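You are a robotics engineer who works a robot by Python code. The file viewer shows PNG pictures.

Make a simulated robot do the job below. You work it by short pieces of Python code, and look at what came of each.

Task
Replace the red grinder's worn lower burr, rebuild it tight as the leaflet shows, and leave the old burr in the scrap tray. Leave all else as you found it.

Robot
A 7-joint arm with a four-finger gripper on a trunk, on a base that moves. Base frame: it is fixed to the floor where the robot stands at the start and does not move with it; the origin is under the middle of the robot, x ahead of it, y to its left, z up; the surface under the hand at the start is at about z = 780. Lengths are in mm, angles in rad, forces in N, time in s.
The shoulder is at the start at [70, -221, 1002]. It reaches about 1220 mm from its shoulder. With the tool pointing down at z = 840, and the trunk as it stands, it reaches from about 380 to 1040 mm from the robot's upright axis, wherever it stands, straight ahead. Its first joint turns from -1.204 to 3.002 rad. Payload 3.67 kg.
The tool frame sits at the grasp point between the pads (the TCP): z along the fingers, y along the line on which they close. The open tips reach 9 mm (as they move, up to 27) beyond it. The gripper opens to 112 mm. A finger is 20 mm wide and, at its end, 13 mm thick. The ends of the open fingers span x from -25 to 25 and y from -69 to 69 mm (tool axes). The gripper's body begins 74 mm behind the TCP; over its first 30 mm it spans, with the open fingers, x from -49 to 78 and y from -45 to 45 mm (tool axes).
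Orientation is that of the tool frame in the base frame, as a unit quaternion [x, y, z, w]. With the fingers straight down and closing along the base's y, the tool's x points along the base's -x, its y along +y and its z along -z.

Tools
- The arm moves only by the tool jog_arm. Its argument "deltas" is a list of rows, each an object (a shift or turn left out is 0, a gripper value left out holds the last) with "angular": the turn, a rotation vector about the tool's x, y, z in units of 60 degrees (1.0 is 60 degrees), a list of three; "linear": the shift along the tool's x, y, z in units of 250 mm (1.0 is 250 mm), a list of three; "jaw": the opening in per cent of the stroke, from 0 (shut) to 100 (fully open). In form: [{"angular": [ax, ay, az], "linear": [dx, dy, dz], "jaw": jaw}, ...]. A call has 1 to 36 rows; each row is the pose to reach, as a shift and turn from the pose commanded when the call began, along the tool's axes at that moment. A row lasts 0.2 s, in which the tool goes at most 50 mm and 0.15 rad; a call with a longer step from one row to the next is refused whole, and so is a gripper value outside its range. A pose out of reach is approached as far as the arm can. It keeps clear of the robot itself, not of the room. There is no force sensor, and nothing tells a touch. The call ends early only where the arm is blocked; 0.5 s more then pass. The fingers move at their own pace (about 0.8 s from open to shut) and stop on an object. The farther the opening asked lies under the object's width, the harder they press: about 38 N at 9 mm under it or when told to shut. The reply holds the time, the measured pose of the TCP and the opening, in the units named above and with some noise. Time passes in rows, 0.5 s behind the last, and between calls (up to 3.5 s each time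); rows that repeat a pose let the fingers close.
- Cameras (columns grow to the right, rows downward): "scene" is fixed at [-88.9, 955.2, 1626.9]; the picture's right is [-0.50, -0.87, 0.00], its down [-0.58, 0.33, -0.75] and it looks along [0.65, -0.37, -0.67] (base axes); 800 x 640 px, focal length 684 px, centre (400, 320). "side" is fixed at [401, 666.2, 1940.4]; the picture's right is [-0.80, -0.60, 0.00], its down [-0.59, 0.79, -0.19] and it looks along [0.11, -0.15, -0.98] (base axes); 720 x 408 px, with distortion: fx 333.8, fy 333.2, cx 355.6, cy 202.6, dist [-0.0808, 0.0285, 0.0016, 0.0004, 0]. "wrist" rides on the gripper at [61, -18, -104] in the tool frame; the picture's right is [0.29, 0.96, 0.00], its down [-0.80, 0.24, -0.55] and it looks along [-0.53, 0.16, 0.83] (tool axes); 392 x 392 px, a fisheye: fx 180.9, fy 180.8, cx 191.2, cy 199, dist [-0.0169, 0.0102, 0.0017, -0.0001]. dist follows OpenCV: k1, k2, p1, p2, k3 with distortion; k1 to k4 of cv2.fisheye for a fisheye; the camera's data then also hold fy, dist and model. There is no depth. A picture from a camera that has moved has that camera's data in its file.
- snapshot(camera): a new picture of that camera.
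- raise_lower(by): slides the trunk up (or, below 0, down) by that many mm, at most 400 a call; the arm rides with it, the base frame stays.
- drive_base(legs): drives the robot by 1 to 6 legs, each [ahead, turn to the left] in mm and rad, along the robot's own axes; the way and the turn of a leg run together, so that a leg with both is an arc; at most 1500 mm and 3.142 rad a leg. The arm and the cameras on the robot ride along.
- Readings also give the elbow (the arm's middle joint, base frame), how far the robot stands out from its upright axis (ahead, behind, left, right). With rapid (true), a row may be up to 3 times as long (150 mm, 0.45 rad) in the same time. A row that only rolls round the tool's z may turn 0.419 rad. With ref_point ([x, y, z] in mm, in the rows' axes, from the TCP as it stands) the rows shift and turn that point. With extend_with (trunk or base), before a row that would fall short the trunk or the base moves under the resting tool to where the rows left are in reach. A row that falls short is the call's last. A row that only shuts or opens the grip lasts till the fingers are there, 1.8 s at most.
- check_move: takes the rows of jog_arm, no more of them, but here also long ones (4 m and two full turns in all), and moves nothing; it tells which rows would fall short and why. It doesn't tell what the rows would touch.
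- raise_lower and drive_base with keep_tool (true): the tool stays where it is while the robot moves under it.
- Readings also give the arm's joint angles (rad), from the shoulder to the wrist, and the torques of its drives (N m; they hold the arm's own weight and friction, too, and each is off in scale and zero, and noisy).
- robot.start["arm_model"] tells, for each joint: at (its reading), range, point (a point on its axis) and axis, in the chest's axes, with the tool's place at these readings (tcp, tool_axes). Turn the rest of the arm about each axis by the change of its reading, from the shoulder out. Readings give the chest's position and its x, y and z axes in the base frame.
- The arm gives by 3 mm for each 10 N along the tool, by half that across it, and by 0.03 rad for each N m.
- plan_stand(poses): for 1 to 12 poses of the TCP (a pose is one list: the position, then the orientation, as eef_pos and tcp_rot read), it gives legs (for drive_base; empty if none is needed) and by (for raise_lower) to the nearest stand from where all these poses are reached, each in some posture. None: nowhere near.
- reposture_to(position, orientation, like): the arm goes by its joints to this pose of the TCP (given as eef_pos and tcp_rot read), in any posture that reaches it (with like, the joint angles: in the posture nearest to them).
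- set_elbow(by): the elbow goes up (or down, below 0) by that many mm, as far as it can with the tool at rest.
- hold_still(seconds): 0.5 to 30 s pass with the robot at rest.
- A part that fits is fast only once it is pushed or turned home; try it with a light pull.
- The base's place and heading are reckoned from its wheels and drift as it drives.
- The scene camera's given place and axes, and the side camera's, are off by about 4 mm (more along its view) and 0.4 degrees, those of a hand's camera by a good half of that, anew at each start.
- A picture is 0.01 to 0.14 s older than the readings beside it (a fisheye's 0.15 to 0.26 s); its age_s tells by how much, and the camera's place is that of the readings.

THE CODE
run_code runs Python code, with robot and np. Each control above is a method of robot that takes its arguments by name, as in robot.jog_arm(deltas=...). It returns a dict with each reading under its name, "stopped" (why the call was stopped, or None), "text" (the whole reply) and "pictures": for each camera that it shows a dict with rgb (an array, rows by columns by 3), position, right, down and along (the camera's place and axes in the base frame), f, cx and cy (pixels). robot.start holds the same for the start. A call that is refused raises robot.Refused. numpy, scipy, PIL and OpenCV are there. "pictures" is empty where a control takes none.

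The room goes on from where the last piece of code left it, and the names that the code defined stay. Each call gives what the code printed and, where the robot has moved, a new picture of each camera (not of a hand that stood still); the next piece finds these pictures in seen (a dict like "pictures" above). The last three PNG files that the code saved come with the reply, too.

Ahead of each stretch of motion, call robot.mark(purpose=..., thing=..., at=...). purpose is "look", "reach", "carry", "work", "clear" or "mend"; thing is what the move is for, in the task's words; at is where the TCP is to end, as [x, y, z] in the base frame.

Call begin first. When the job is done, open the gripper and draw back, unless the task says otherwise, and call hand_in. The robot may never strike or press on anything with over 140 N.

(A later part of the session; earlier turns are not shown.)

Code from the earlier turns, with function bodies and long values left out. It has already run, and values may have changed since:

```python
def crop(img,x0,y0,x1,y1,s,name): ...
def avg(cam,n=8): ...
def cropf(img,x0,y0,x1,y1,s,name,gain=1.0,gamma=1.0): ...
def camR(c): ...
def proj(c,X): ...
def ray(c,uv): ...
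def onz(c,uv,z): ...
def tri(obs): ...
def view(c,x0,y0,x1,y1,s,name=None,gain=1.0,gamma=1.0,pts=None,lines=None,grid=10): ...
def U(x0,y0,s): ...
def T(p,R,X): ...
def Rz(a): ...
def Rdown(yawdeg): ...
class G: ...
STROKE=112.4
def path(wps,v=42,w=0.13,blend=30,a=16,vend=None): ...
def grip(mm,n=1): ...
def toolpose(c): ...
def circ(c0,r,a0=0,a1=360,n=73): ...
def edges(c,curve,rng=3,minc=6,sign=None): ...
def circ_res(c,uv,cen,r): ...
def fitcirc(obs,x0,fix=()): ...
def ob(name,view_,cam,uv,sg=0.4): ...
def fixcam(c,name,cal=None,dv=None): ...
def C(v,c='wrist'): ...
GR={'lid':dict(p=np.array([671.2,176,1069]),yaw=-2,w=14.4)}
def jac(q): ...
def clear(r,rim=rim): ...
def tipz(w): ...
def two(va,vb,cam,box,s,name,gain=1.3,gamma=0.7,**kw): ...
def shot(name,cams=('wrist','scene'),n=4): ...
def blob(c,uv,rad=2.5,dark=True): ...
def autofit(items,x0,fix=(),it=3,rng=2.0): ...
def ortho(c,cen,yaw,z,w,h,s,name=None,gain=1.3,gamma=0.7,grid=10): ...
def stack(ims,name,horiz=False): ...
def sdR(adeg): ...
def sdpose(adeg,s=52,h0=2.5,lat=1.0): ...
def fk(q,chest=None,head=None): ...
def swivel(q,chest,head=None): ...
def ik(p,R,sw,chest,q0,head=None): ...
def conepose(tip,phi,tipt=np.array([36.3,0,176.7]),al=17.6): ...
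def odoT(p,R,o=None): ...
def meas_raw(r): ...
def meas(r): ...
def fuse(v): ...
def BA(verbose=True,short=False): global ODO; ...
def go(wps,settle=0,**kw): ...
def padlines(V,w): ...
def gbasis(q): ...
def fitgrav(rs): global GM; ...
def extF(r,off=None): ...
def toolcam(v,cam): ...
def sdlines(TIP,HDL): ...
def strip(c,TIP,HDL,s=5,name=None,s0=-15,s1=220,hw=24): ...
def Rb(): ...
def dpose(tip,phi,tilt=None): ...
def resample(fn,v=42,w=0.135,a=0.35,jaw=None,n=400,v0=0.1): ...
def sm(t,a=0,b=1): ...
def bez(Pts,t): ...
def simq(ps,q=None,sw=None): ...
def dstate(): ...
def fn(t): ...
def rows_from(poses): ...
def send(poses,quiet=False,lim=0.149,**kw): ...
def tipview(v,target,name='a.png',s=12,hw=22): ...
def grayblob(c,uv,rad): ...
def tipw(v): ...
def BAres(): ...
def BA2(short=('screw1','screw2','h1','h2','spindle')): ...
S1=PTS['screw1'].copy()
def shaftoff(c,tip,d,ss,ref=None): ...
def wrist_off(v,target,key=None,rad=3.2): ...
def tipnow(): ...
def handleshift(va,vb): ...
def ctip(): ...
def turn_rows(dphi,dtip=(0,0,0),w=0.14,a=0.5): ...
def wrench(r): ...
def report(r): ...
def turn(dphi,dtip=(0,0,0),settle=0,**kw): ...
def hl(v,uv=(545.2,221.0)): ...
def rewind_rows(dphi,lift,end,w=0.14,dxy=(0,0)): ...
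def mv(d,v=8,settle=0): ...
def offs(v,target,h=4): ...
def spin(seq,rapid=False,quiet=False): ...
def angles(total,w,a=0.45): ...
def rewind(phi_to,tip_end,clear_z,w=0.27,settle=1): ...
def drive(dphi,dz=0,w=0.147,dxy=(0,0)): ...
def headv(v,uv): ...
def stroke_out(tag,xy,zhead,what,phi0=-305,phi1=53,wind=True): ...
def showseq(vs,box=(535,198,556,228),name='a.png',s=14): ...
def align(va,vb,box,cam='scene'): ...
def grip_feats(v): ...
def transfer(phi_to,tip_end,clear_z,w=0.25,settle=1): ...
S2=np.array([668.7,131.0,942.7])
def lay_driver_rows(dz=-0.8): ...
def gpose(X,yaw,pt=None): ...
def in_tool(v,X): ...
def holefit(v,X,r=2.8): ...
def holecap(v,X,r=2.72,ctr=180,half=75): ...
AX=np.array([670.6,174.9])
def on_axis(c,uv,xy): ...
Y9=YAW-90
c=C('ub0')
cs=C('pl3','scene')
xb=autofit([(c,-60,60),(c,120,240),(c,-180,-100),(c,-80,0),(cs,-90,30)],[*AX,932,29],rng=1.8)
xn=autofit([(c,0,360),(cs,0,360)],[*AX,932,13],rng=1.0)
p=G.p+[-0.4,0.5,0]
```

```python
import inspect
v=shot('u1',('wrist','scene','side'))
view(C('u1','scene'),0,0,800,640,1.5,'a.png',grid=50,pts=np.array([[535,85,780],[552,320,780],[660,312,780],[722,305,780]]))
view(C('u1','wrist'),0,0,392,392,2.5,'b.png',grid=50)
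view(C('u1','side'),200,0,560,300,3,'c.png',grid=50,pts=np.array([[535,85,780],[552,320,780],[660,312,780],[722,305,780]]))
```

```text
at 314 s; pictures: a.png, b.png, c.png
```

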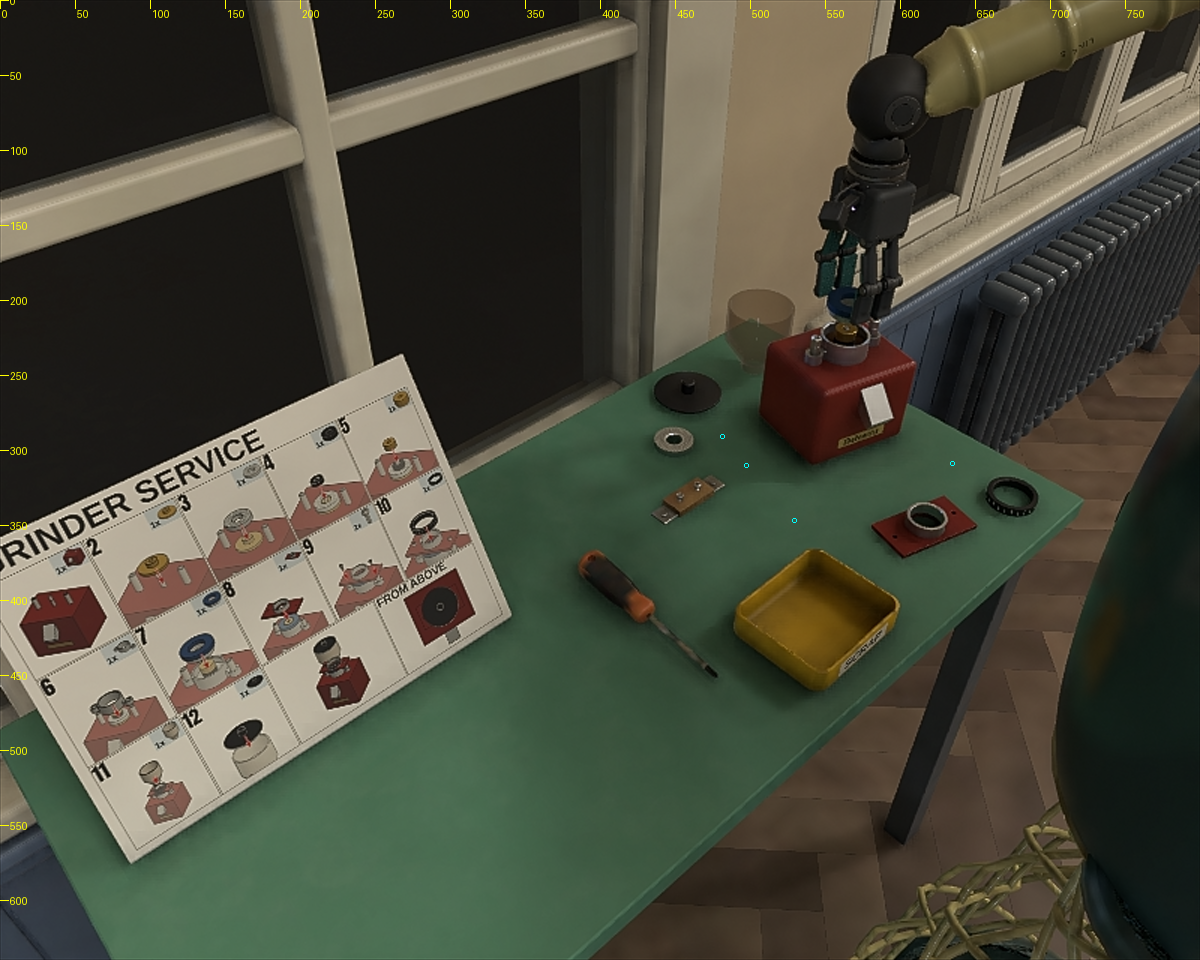

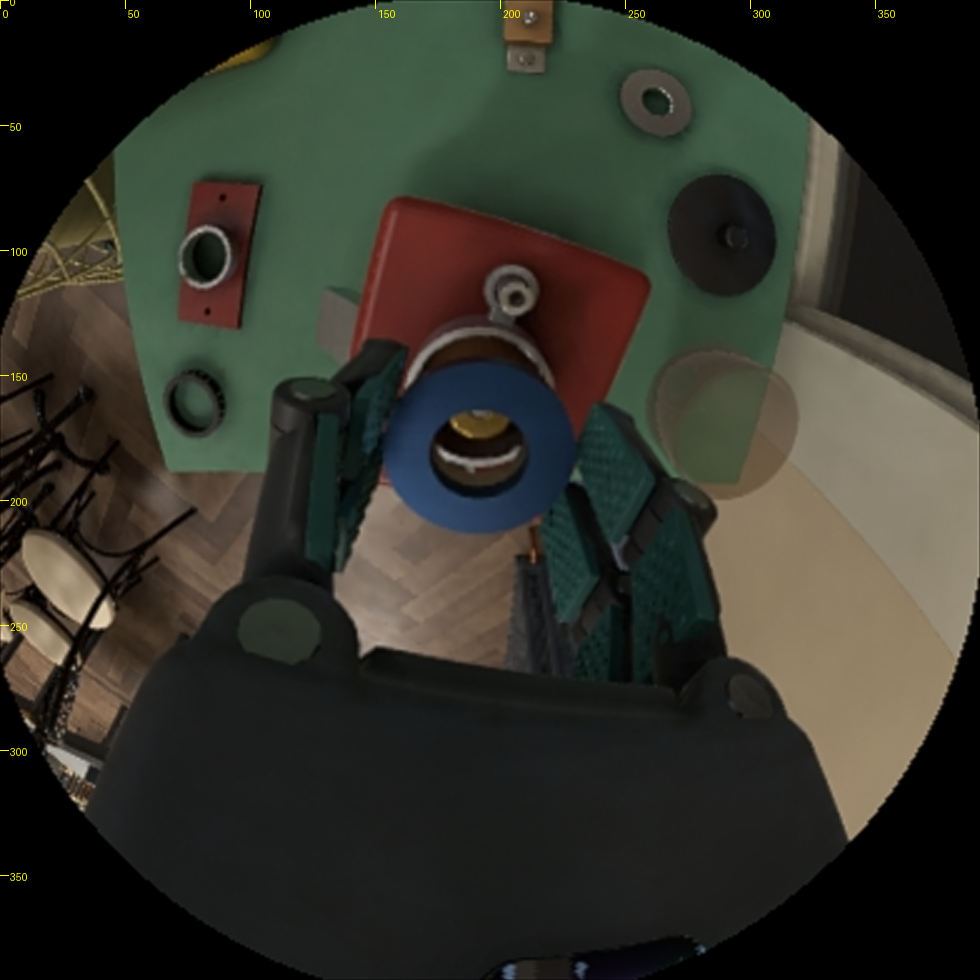

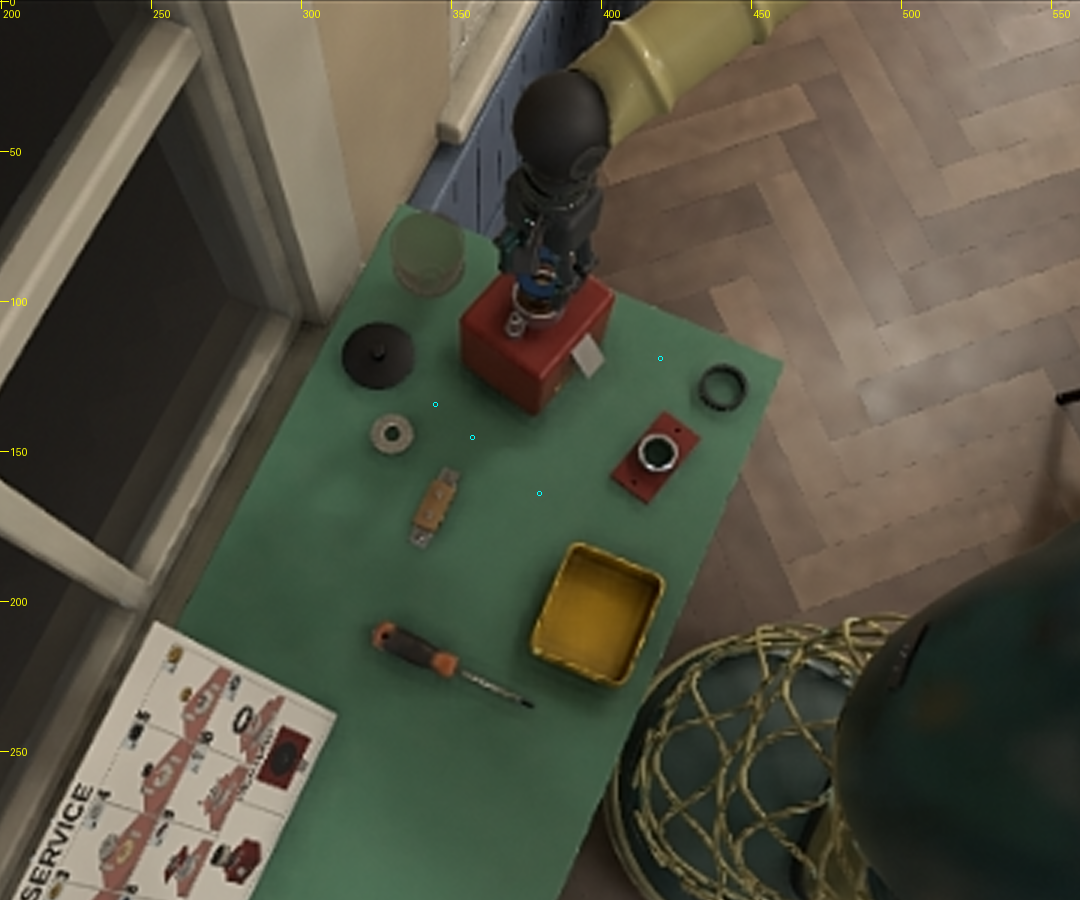

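```python
robot.mark(purpose='carry',thing='upper burr',at=[535,85,815])
G.cp=np.array([0,0,35.])
r=go([((535,85,992.6),None,None),((535,85,840),None,None),((535,85,818),None,None,10)],blend=45,settle=1)
v=shot('u2',('wrist','scene'))
view(C('u2','scene'),580,240,700,340,8,'a.png',gain=1.5,gamma=0.8)
view(C('u2','wrist'),100,80,300,280,4.5,'b.png',grid=20,gain=1.3,gamma=0.8)
```

```text
t 316.9  cmd [535.  85. 783.] meas [535.92  85.31 783.2 ] rot [ 3. -0.  1.] w 57.8 F [-0.3 -0.2 -5.9] Mz 0.05 
      q [1.89, 1.087, 0.672, 2.244, 1.281, 1.002, -0.213] elbow [399.5, -290.5, 1307.2] 1250.5
at 317 s; pictures: scene, wrist, side, a.png, b.png
```

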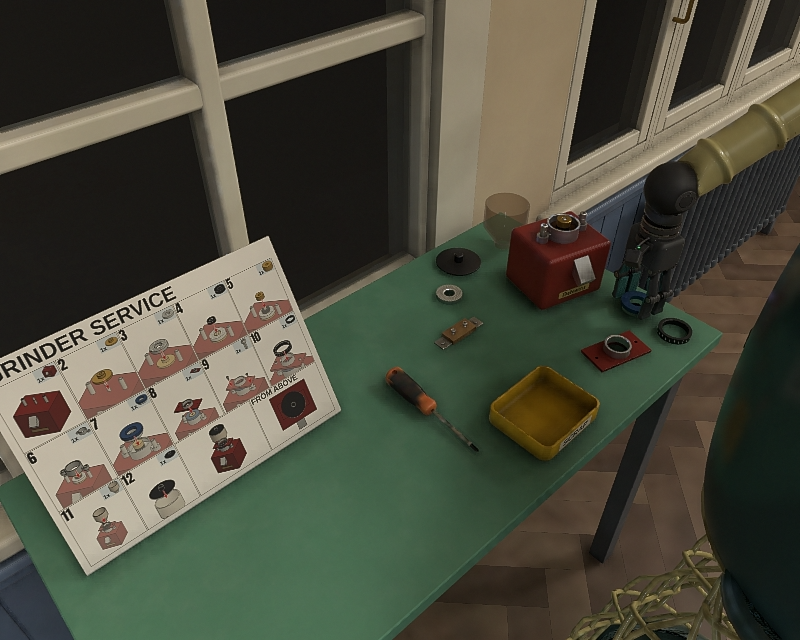

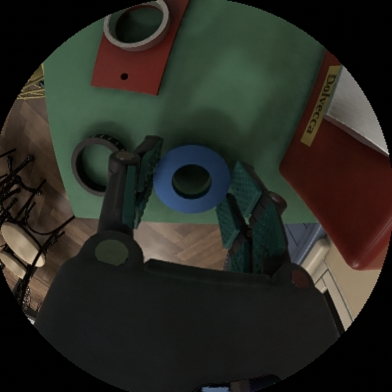

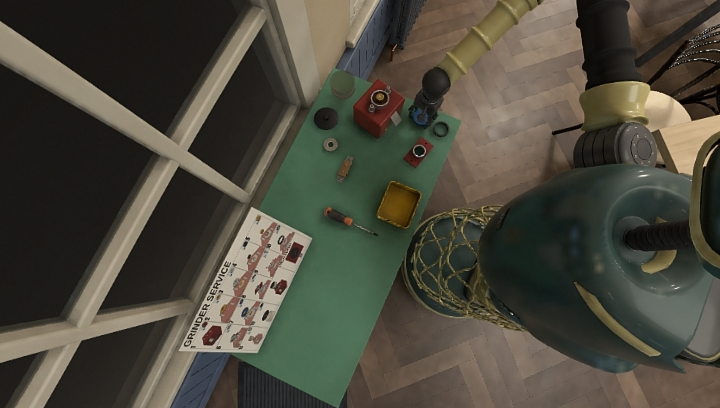

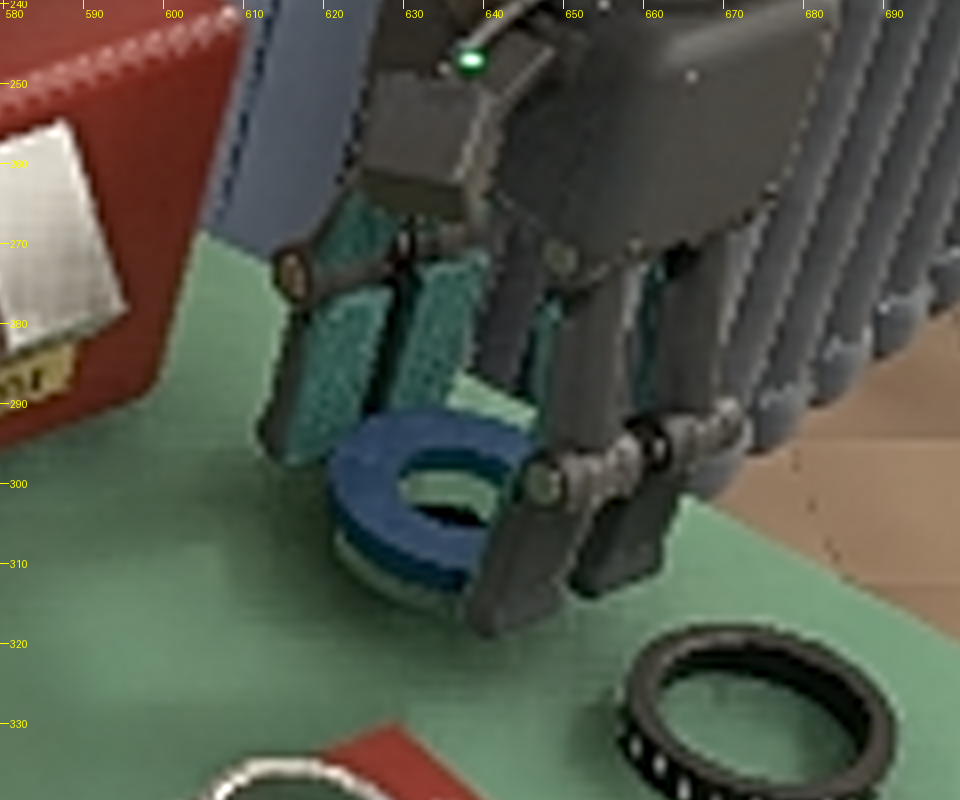

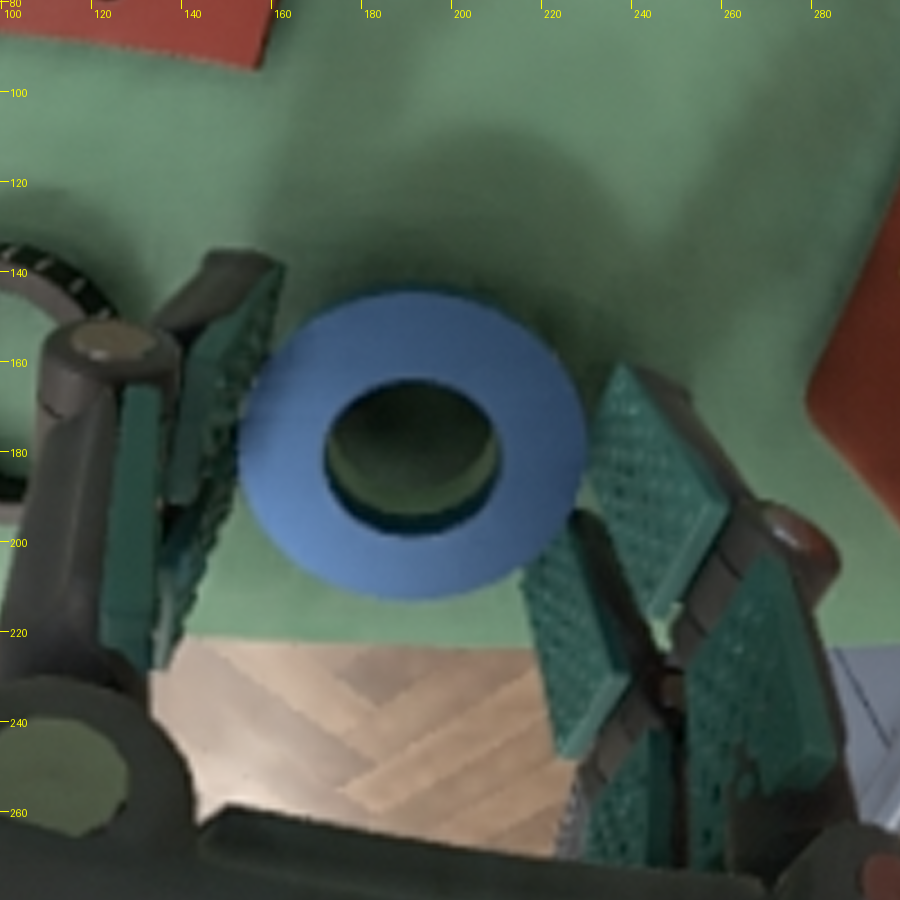

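```python
r=mv((0,0,-3.2),v=3,settle=1)
```

```text
t 317.6  cmd [535.   85.  779.8] meas [534.77  84.86 782.6 ] rot [ 4. -2.  1.] w 57.8 F [-1.3  0.2  4.7] Mz 0.09 
      q [1.888, 1.087, 0.672, 2.244, 1.278, 1.0, -0.211] elbow [397.0, -293.6, 1304.6] 1250.2
at 318 s; pictures: scene, wrist, side
```

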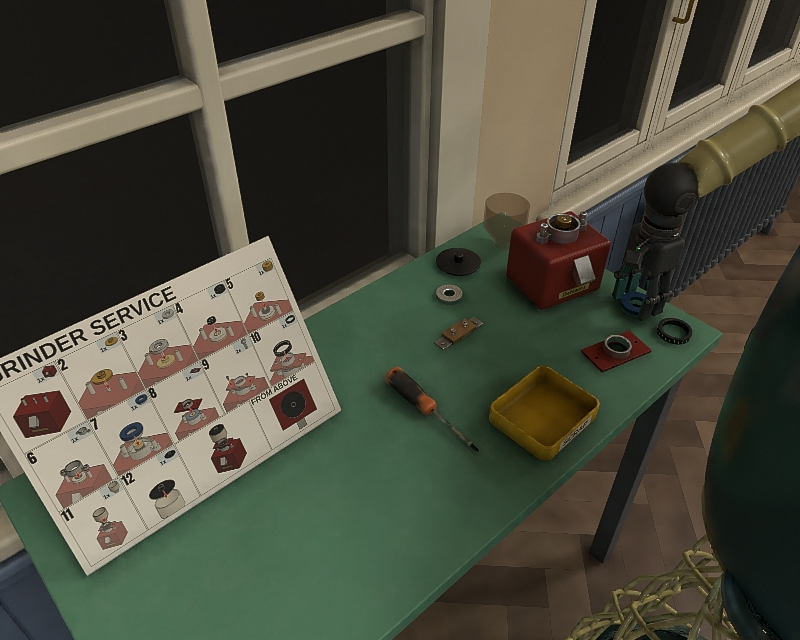

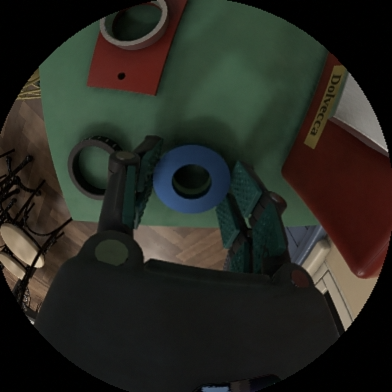

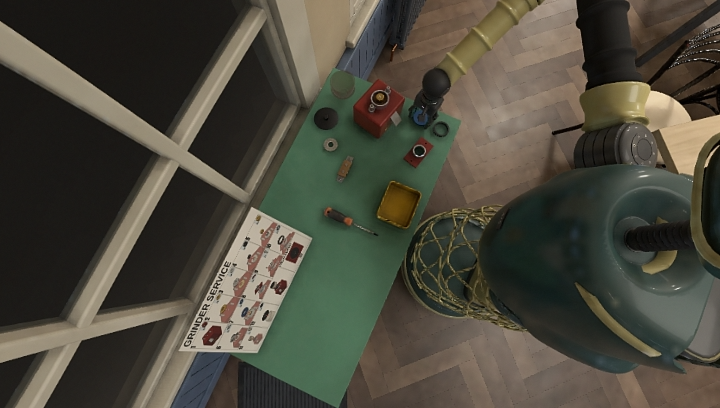

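```python
GR['upper']['park']=np.array([535,85,817.3])
v=shot('u3',('scene',),n=8)
c=C('u3','scene')
L=[circ([*AX[:2],926],29),circ([*AX[:2],900],29,90,200),circ([*AX[:2],933],12.6)]
a=view(c,525,200,600,260,12,None,gain=1.4,gamma=0.8)
b=view(c,525,200,600,260,12,None,gain=1.4,gamma=0.8,lines=L)
stack([a,b],'a.png')
view(c,0,300,330,560,4,'b.png',gain=1.2,gamma=0.9,grid=0)
```

```text
at 318 s; pictures: a.png, b.png
```

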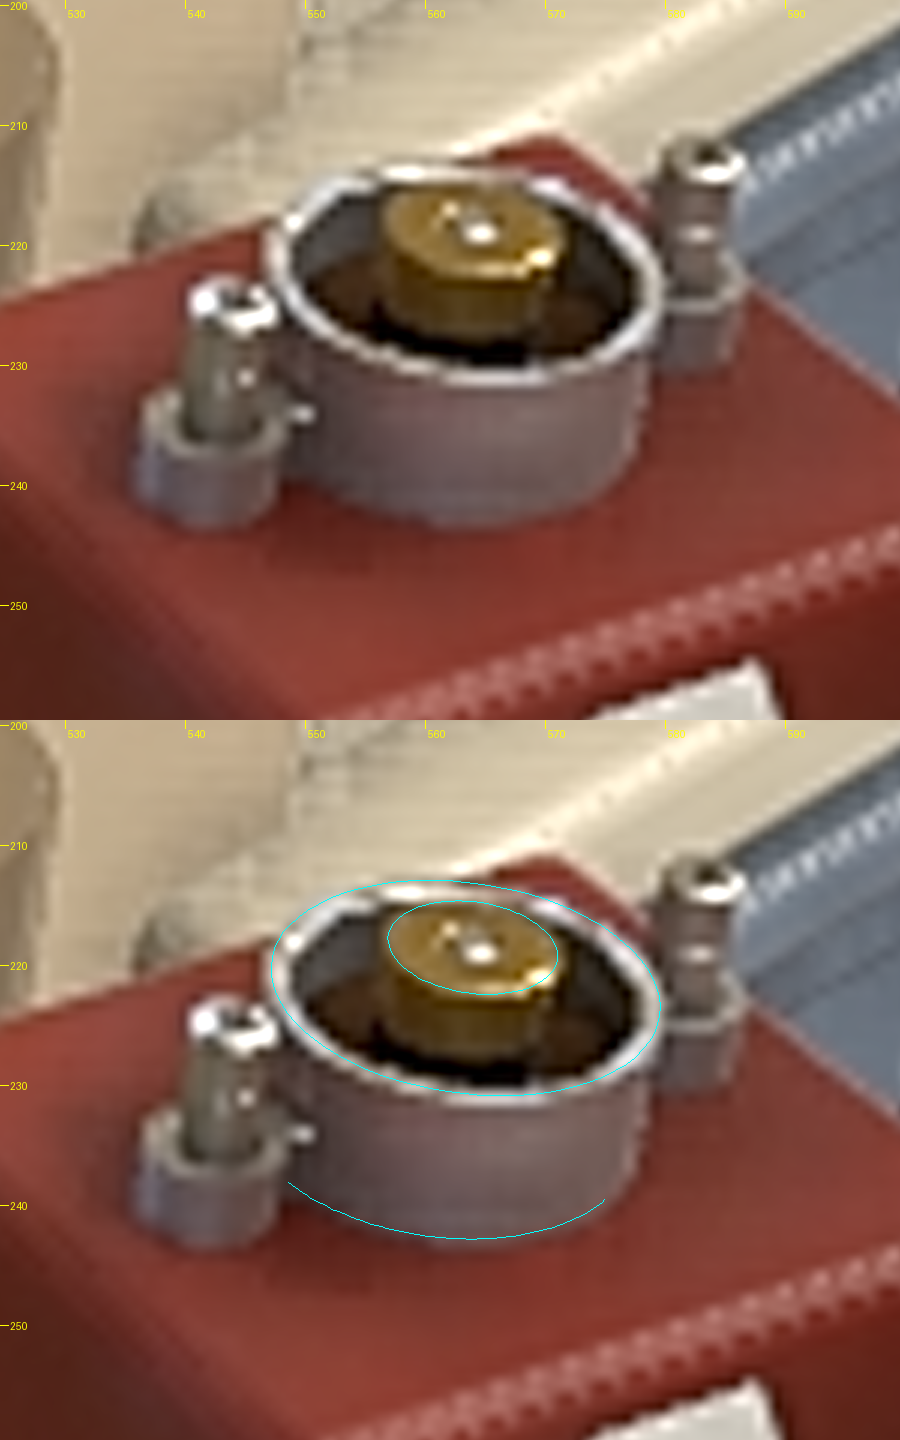

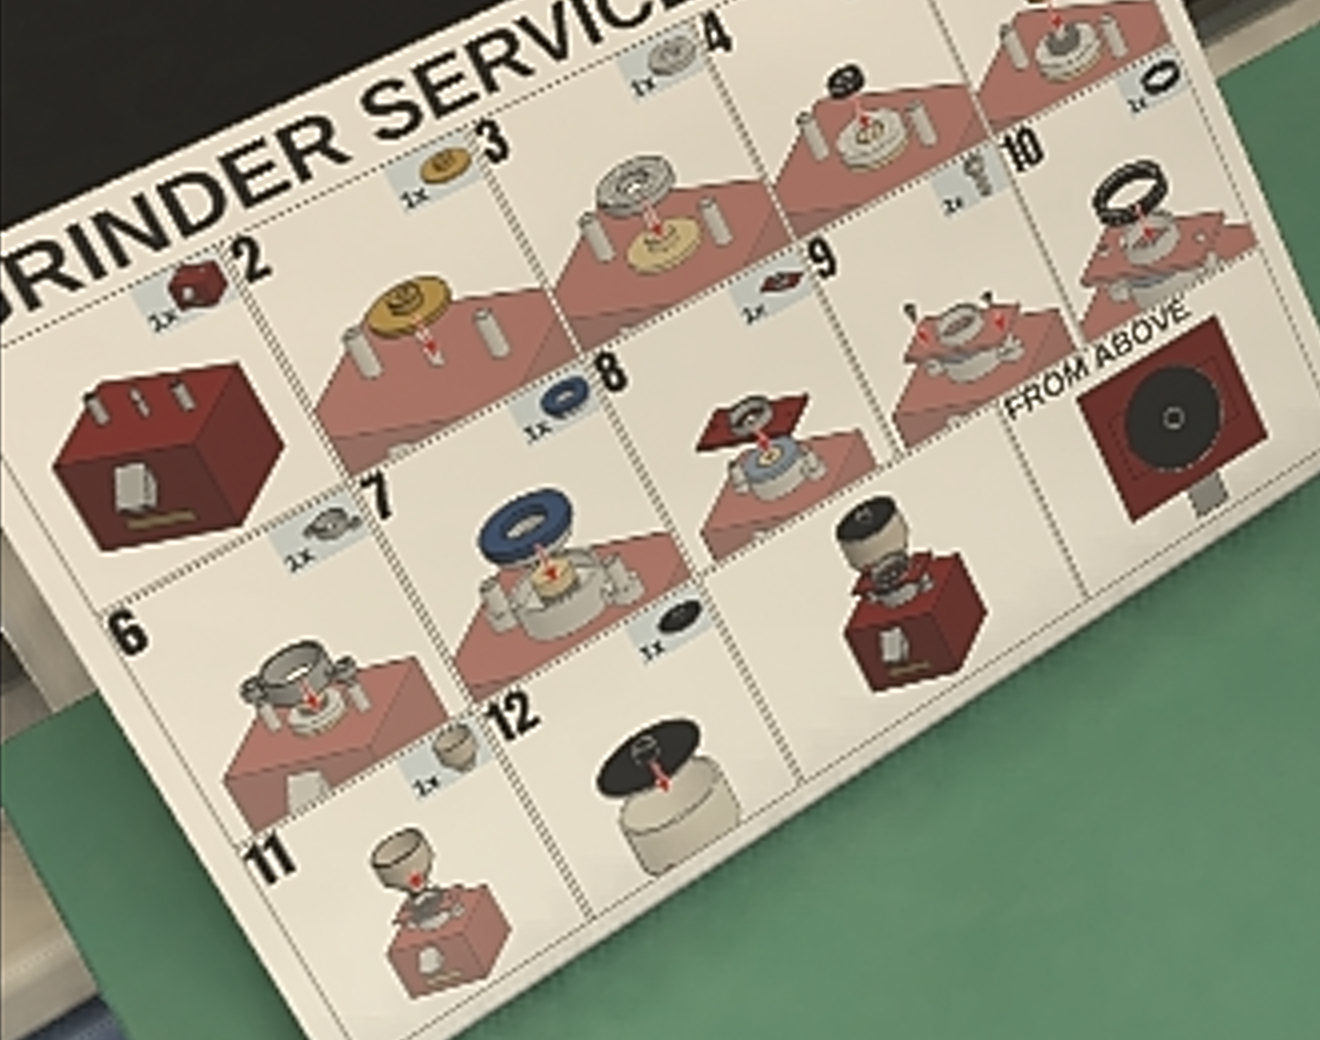

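```python
robot.mark(purpose='clear',thing='upper burr',at=[535,85,850])
G.cp=np.array([0,0,24.])
send([(np.array([535,85,816.6]),G.R,70/STROKE*100)]*2)
robot.mark(purpose='reach',thing='grinding chamber',at=[670.4,175.2,936])
r=go([((535,85,985),None,None),((670.4,175.2,985),None,70),((670.4,175.2,952),None,None,20),((670.4,175.2,936),None,None,10)],blend=35,settle=1)
v=shot('c1',('wrist','scene'))
c=C('c1')
view(c,110,60,280,240,5.5,'b.png',grid=20,gain=1.3,gamma=0.8,lines=[circ([*AX[:2],926],29),circ([*S1[:2],933],6),circ([*AX[:2],933],12.6)])
```

```text
t 318.6  cmd [535.   85.  792.6] meas [535.25  86.72 791.5 ] rot [ 4. -2.  1.] w 69.3 F [ 0.2 -0.1 -0.8] Mz -0.06 
      q [1.887, 1.086, 0.672, 2.244, 1.278, 0.998, -0.209] elbow [398.8, -292.8, 1303.2] 1250.0
t 321.9  cmd [670.4 175.2 912. ] meas [670.28 175.77 911.  ] rot [ 4. -2.  1.] w 69.3 F [-0.5  0.1 -0.8] Mz 0.09 
      q [1.972, 0.859, 0.855, 2.011, 1.649, 1.096, -0.347] elbow [469.7, -206.1, 1370.8] 1253.2
at 322 s; pictures: scene, wrist, side, b.png
```

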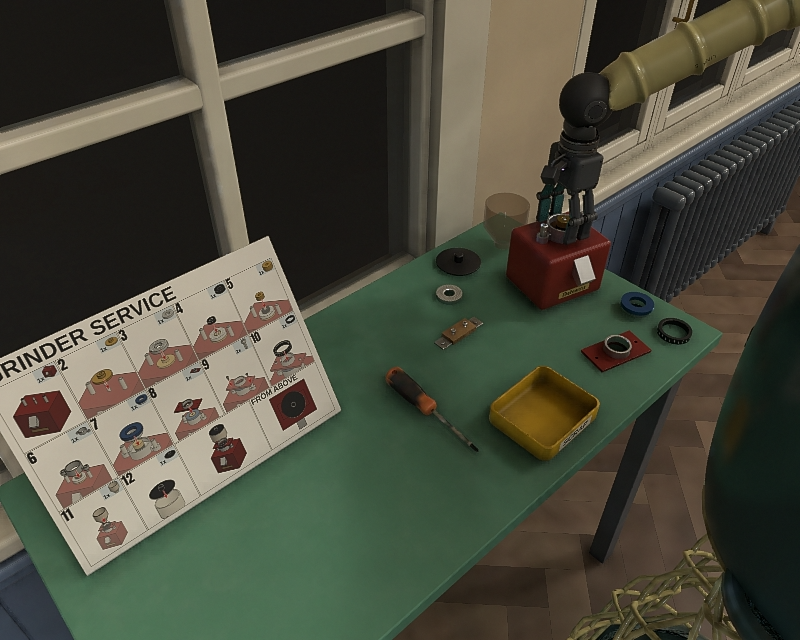

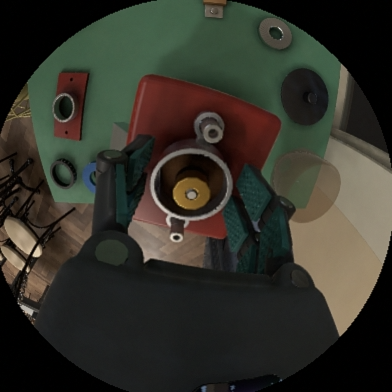

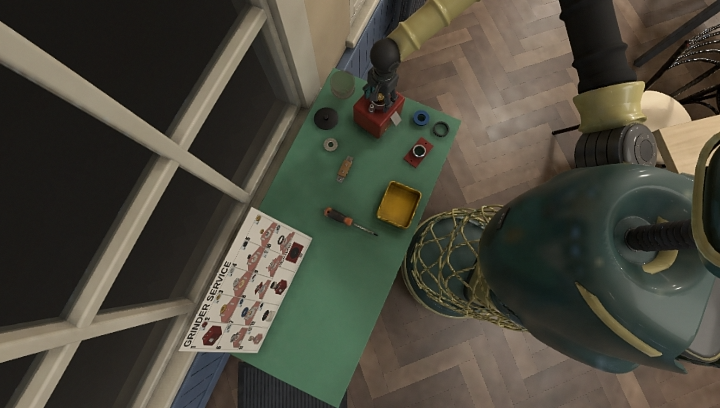

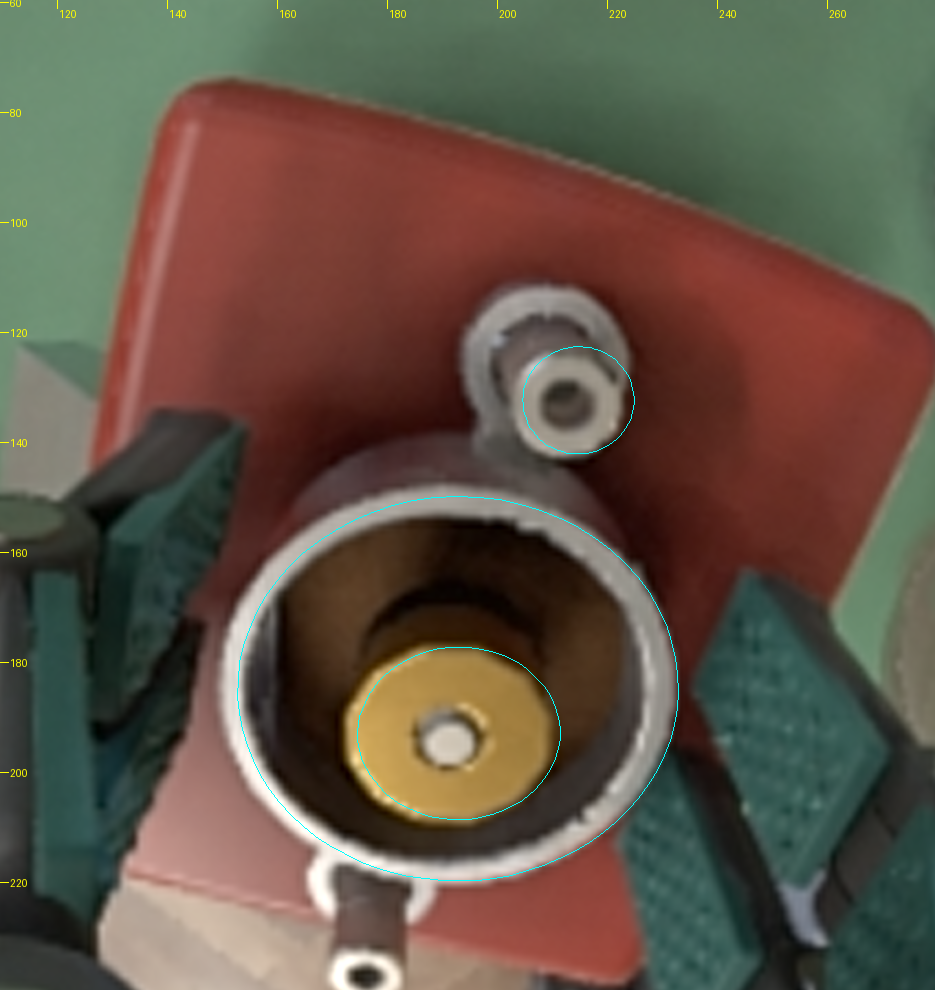

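```python
c=C('c1')
x=autofit([(c,0,360)],[669.8,175,926,30],fix=(2,),rng=2.5); print('chamber',x,in_tool('c1',x[0][:3]))
x=autofit([(c,0,360)],[669.8,175,933,12.8],fix=(2,),rng=2.5); print('nut',x,in_tool('c1',x[0][:3]))
x=autofit([(c,0,360)],[671.5,219,933,2.6],fix=(2,),rng=1.5); print('S1',x,in_tool('c1',x[0][:3]))
x=autofit([(c,0,360)],[668,131,933,2.6],fix=(2,),rng=1.5); print('S2',x,in_tool('c1',x[0][:3]))
```

```text
chamber (array([669.04, 175.03, 926.  ,  29.76]), 0.15, [57]) [-1.01 -0.62  8.99]
nut (array([669.24, 174.41, 933.  ,  12.75]), 0.22, [60]) [-1.6  -0.39  1.99]
S1 (array([671.22, 218.27, 933.  ,   2.91]), 0.13, [60]) [42.31 -0.31  2.16]
S2 (array([667.55, 130.67, 933.  ,   2.76]), 0.07, [60]) [-45.37  -0.18   1.82]
at 322 s; pictures: none, as the robot has not moved
```

```python
for vv in ('u1','u2'):
    t=toolcam(vv,'wrist')
    for z in (19,20.5,22):
        print(vv,z,autofit([(t,0,360)],[0,0,z,29.3],fix=(2,),rng=2.5),autofit([(t,0,360)],[0,0,z,14],fix=(2,),rng=2.5))
t=toolcam('c1','wrist')
print(autofit([(t,0,360)],[0,0,9,29.7],fix=(2,),rng=2.5))
```

```text
u1 19 (array([-1.58, -0.25, 19.  , 30.01]), 0.84, [57]) (array([-1.6 , -0.22, 19.  , 15.32]), 0.2, [58])
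u1 20.5 (array([-2.35, -0.01, 20.5 , 30.39]), 0.83, [57]) (array([-0.05, -0.69, 20.5 , 13.44]), 0.82, [57])
u1 22 (array([-3.13,  0.22, 22.  , 30.75]), 0.84, [57]) (array([-0.79, -0.46, 22.  , 13.61]), 0.82, [57])
u2 19 (array([-1.67, -0.26, 19.  , 29.94]), 0.48, [59]) (array([-1.64, -0.21, 19.  , 15.28]), 0.15, [60])
u2 20.5 (array([-2.44, -0.03, 20.5 , 30.31]), 0.49, [59]) (array([-0.11, -0.64, 20.5 , 13.5 ]), 0.86, [50])
u2 22 (array([-3.2 ,  0.22, 22.  , 30.67]), 0.38, [58]) (array([-0.86, -0.45, 22.  , 13.64]), 0.76, [49])
(array([-1.07, -0.59,  9.  , 29.8 ]), 0.16, [57])
at 322 s; pictures: none, as the robot has not moved
```

```python
r=grip(51)
GR['chamber']=dict(p=G.p.copy(),yaw=Y9,w=r['gripper_width'])
v=shot('c2',('wrist',))
t=toolcam('c2','wrist'); print(autofit([(t,0,360)],[-1,-0.5,9,29.7],fix=(2,),rng=2.5))
robot.mark(purpose='work',thing='grinding chamber',at=[670.4,175.2,942])
r=mv((0,0,5),v=4,settle=1)
v=shot('c3',('wrist','scene'))
t=toolcam('c3','wrist'); print(autofit([(t,0,360)],[-1,-0.5,9,29.7],fix=(2,),rng=2.5))
stack([view(C(k),140,100,250,245,5,None,grid=20,gain=1.3,gamma=0.8) for k in ('c2','c3')],'a.png',True)
```

```text
t 322.4  cmd [670.4 175.2 912. ] meas [670.58 175.27 911.4 ] rot [ 4. -2.  1.] w 58.5 F [-0.1  0.2 -1.5] Mz 0.05 
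      q [1.974, 0.859, 0.855, 2.011, 1.649, 1.096, -0.349] elbow [471.5, -209.8, 1367.9] 1253.2
(array([-0.62, -0.22,  9.  , 29.87]), 0.37, [57])
t 323.1  cmd [670.4 175.2 917. ] meas [671.28 175.47 915.8 ] rot [ 4. -2.  1.] w 58.5 F [-0.2  0.3 -1.4] Mz 0.08 
      q [1.981, 0.86, 0.859, 2.011, 1.656, 1.101, -0.353] elbow [472.6, -207.9, 1374.8] 1253.2
(array([-0.62, -0.29,  9.  , 29.87]), 0.36, [57])
at 323 s; pictures: scene, wrist, side, a.png
```

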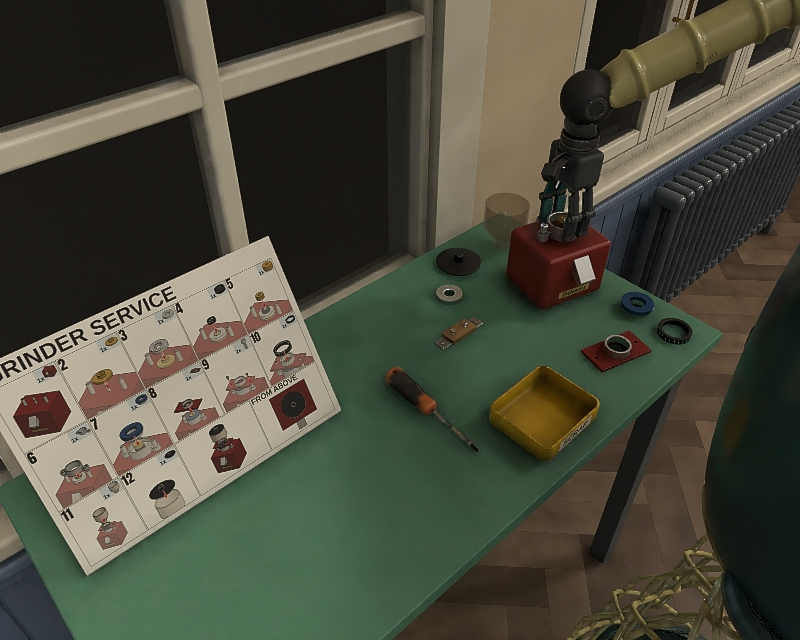

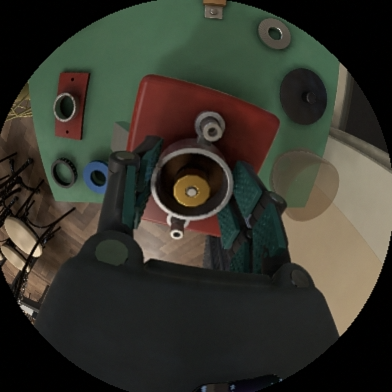

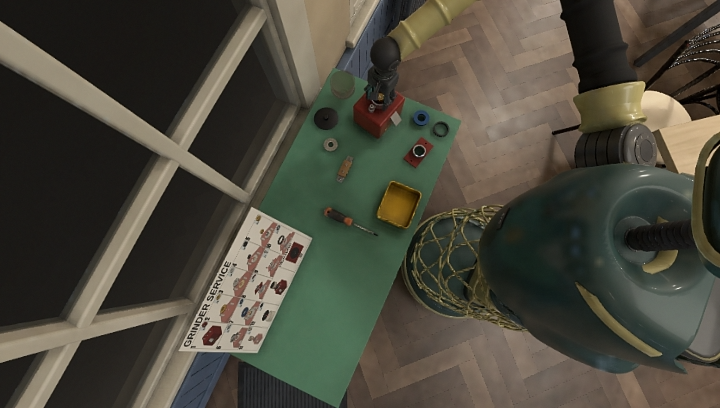

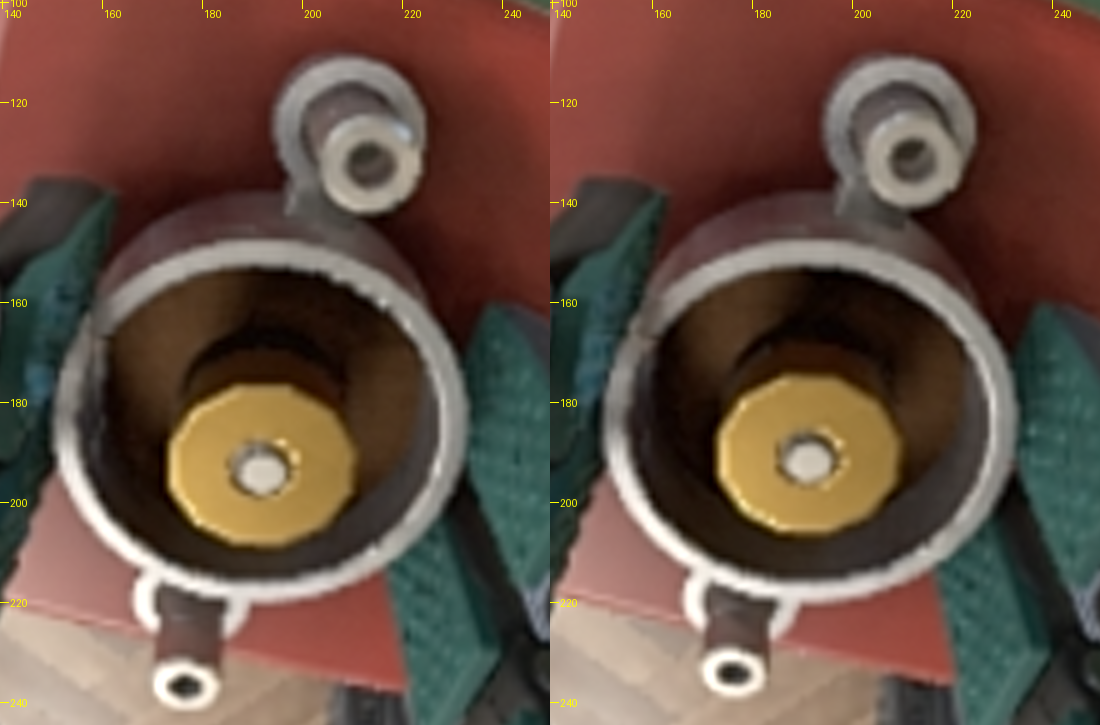

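```python
robot.mark(purpose='carry',thing='grinding chamber',at=[552,320,816])
G.cp=np.array([0,0,36.])
r=go([((670.4,175.2,972),None,None,12),((670.4,175.2,995),None,None,25),((552,320,995),None,None),((552,320,835),None,None),((552,320,818.5),None,None,10)],blend=22,settle=1)
r=mv((0,0,-2.8),v=3,settle=1)
```

```text
t 326.5  cmd [552.  320.  782.5] meas [552.27 320.25 781.6 ] rot [0. 3. 1.] w 58.5 F [-0.4 -0.6 -0.2] Mz -0.02 
      q [1.787, 0.55, 0.833, 2.119, 1.395, 0.944, 0.169] elbow [562.5, -67.6, 1324.9] 1253.1
t 327.0  cmd [552.  320.  779.7] meas [551.37 318.95 779.8 ] rot [0. 3. 1.] w 58.5 F [ 0.2 -0.2 -2.1] Mz 0.02 
      q [1.784, 0.55, 0.831, 2.115, 1.391, 0.941, 0.169] elbow [561.4, -64.4, 1329.1] 1253.1
at 327 s; pictures: scene, wrist, side
```

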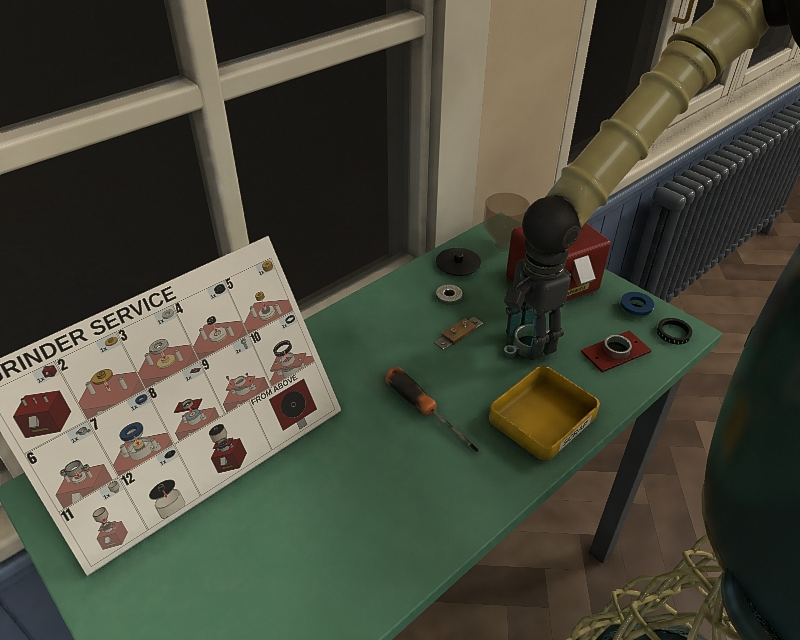

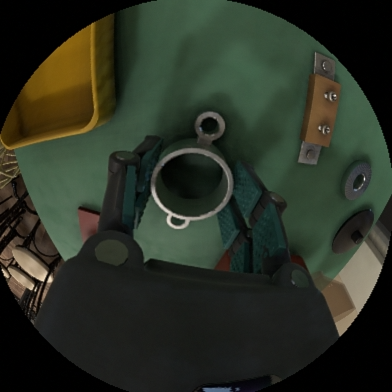

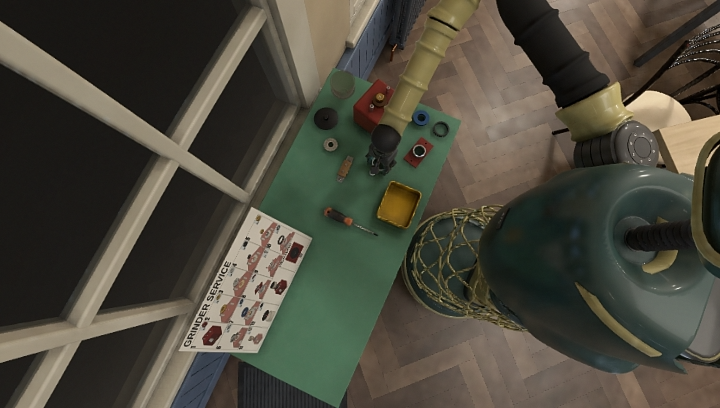

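```python
r=mv((0,0,-1.0),v=3,settle=0)
GR['chamber']['park']=G.p.copy()
v=shot('c4',('wrist',))
robot.mark(purpose='clear',thing='grinding chamber',at=[552,320,850])
G.cp=np.array([0,0,24.])
grip(70)
robot.mark(purpose='reach',thing='burr nut',at=[670.2,174.6,975])
r=go([((552,320,870),None,70),((560,310,975),Rdown(Y9-55),55),((620,240,1000),Rdown(Y9-120),40),((670.2,174.6,995),Rdown(Y9-175),36),((670.2,174.6,975),Rdown(Y9-180),36)],blend=30,settle=1)
G.yaw=Y9-180
v=shot('n1',('wrist','scene'),n=6)
c=C('n1')
view(c,140,100,250,230,8,'b.png',grid=10,gain=1.3,gamma=0.7)
view(C('n1','scene'),525,190,600,260,12,'a.png',gain=1.4,gamma=0.7)
```

```text
t 327.8  cmd [552.  320.  778.7] meas [550.57 320.35 780.1 ] rot [ 3. -0.  1.] w 58.5 F [ 0.4 -0.3 -0.6] Mz 0.11 
      q [1.782, 0.548, 0.831, 2.115, 1.388, 0.941, 0.171] elbow [565.5, -65.6, 1325.2] 1253.1
t 328.4  cmd [552.  320.  790.7] meas [550.67 320.01 791.9 ] rot [ 3. -0.  1.] w 69.1 F [-0.1  0.4 -1.3] Mz 0.01 
      q [1.782, 0.548, 0.831, 2.115, 1.388, 0.939, 0.171] elbow [565.5, -65.6, 1325.2] 1253.1
t 334.6  cmd [670.2 174.6 951. ] meas [670.65 174.14 951.8 ] rot [ 3. -0.  1.] w 37.1 F [-0.5 -0.5 -1.2] Mz 0.09 
      q [2.114, 0.824, 0.759, 2.023, 1.754, 1.07, 2.756] elbow [460.8, -199.7, 1420.8] 1250.7
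at 335 s; pictures: scene, wrist, side, b.png, a.png
```

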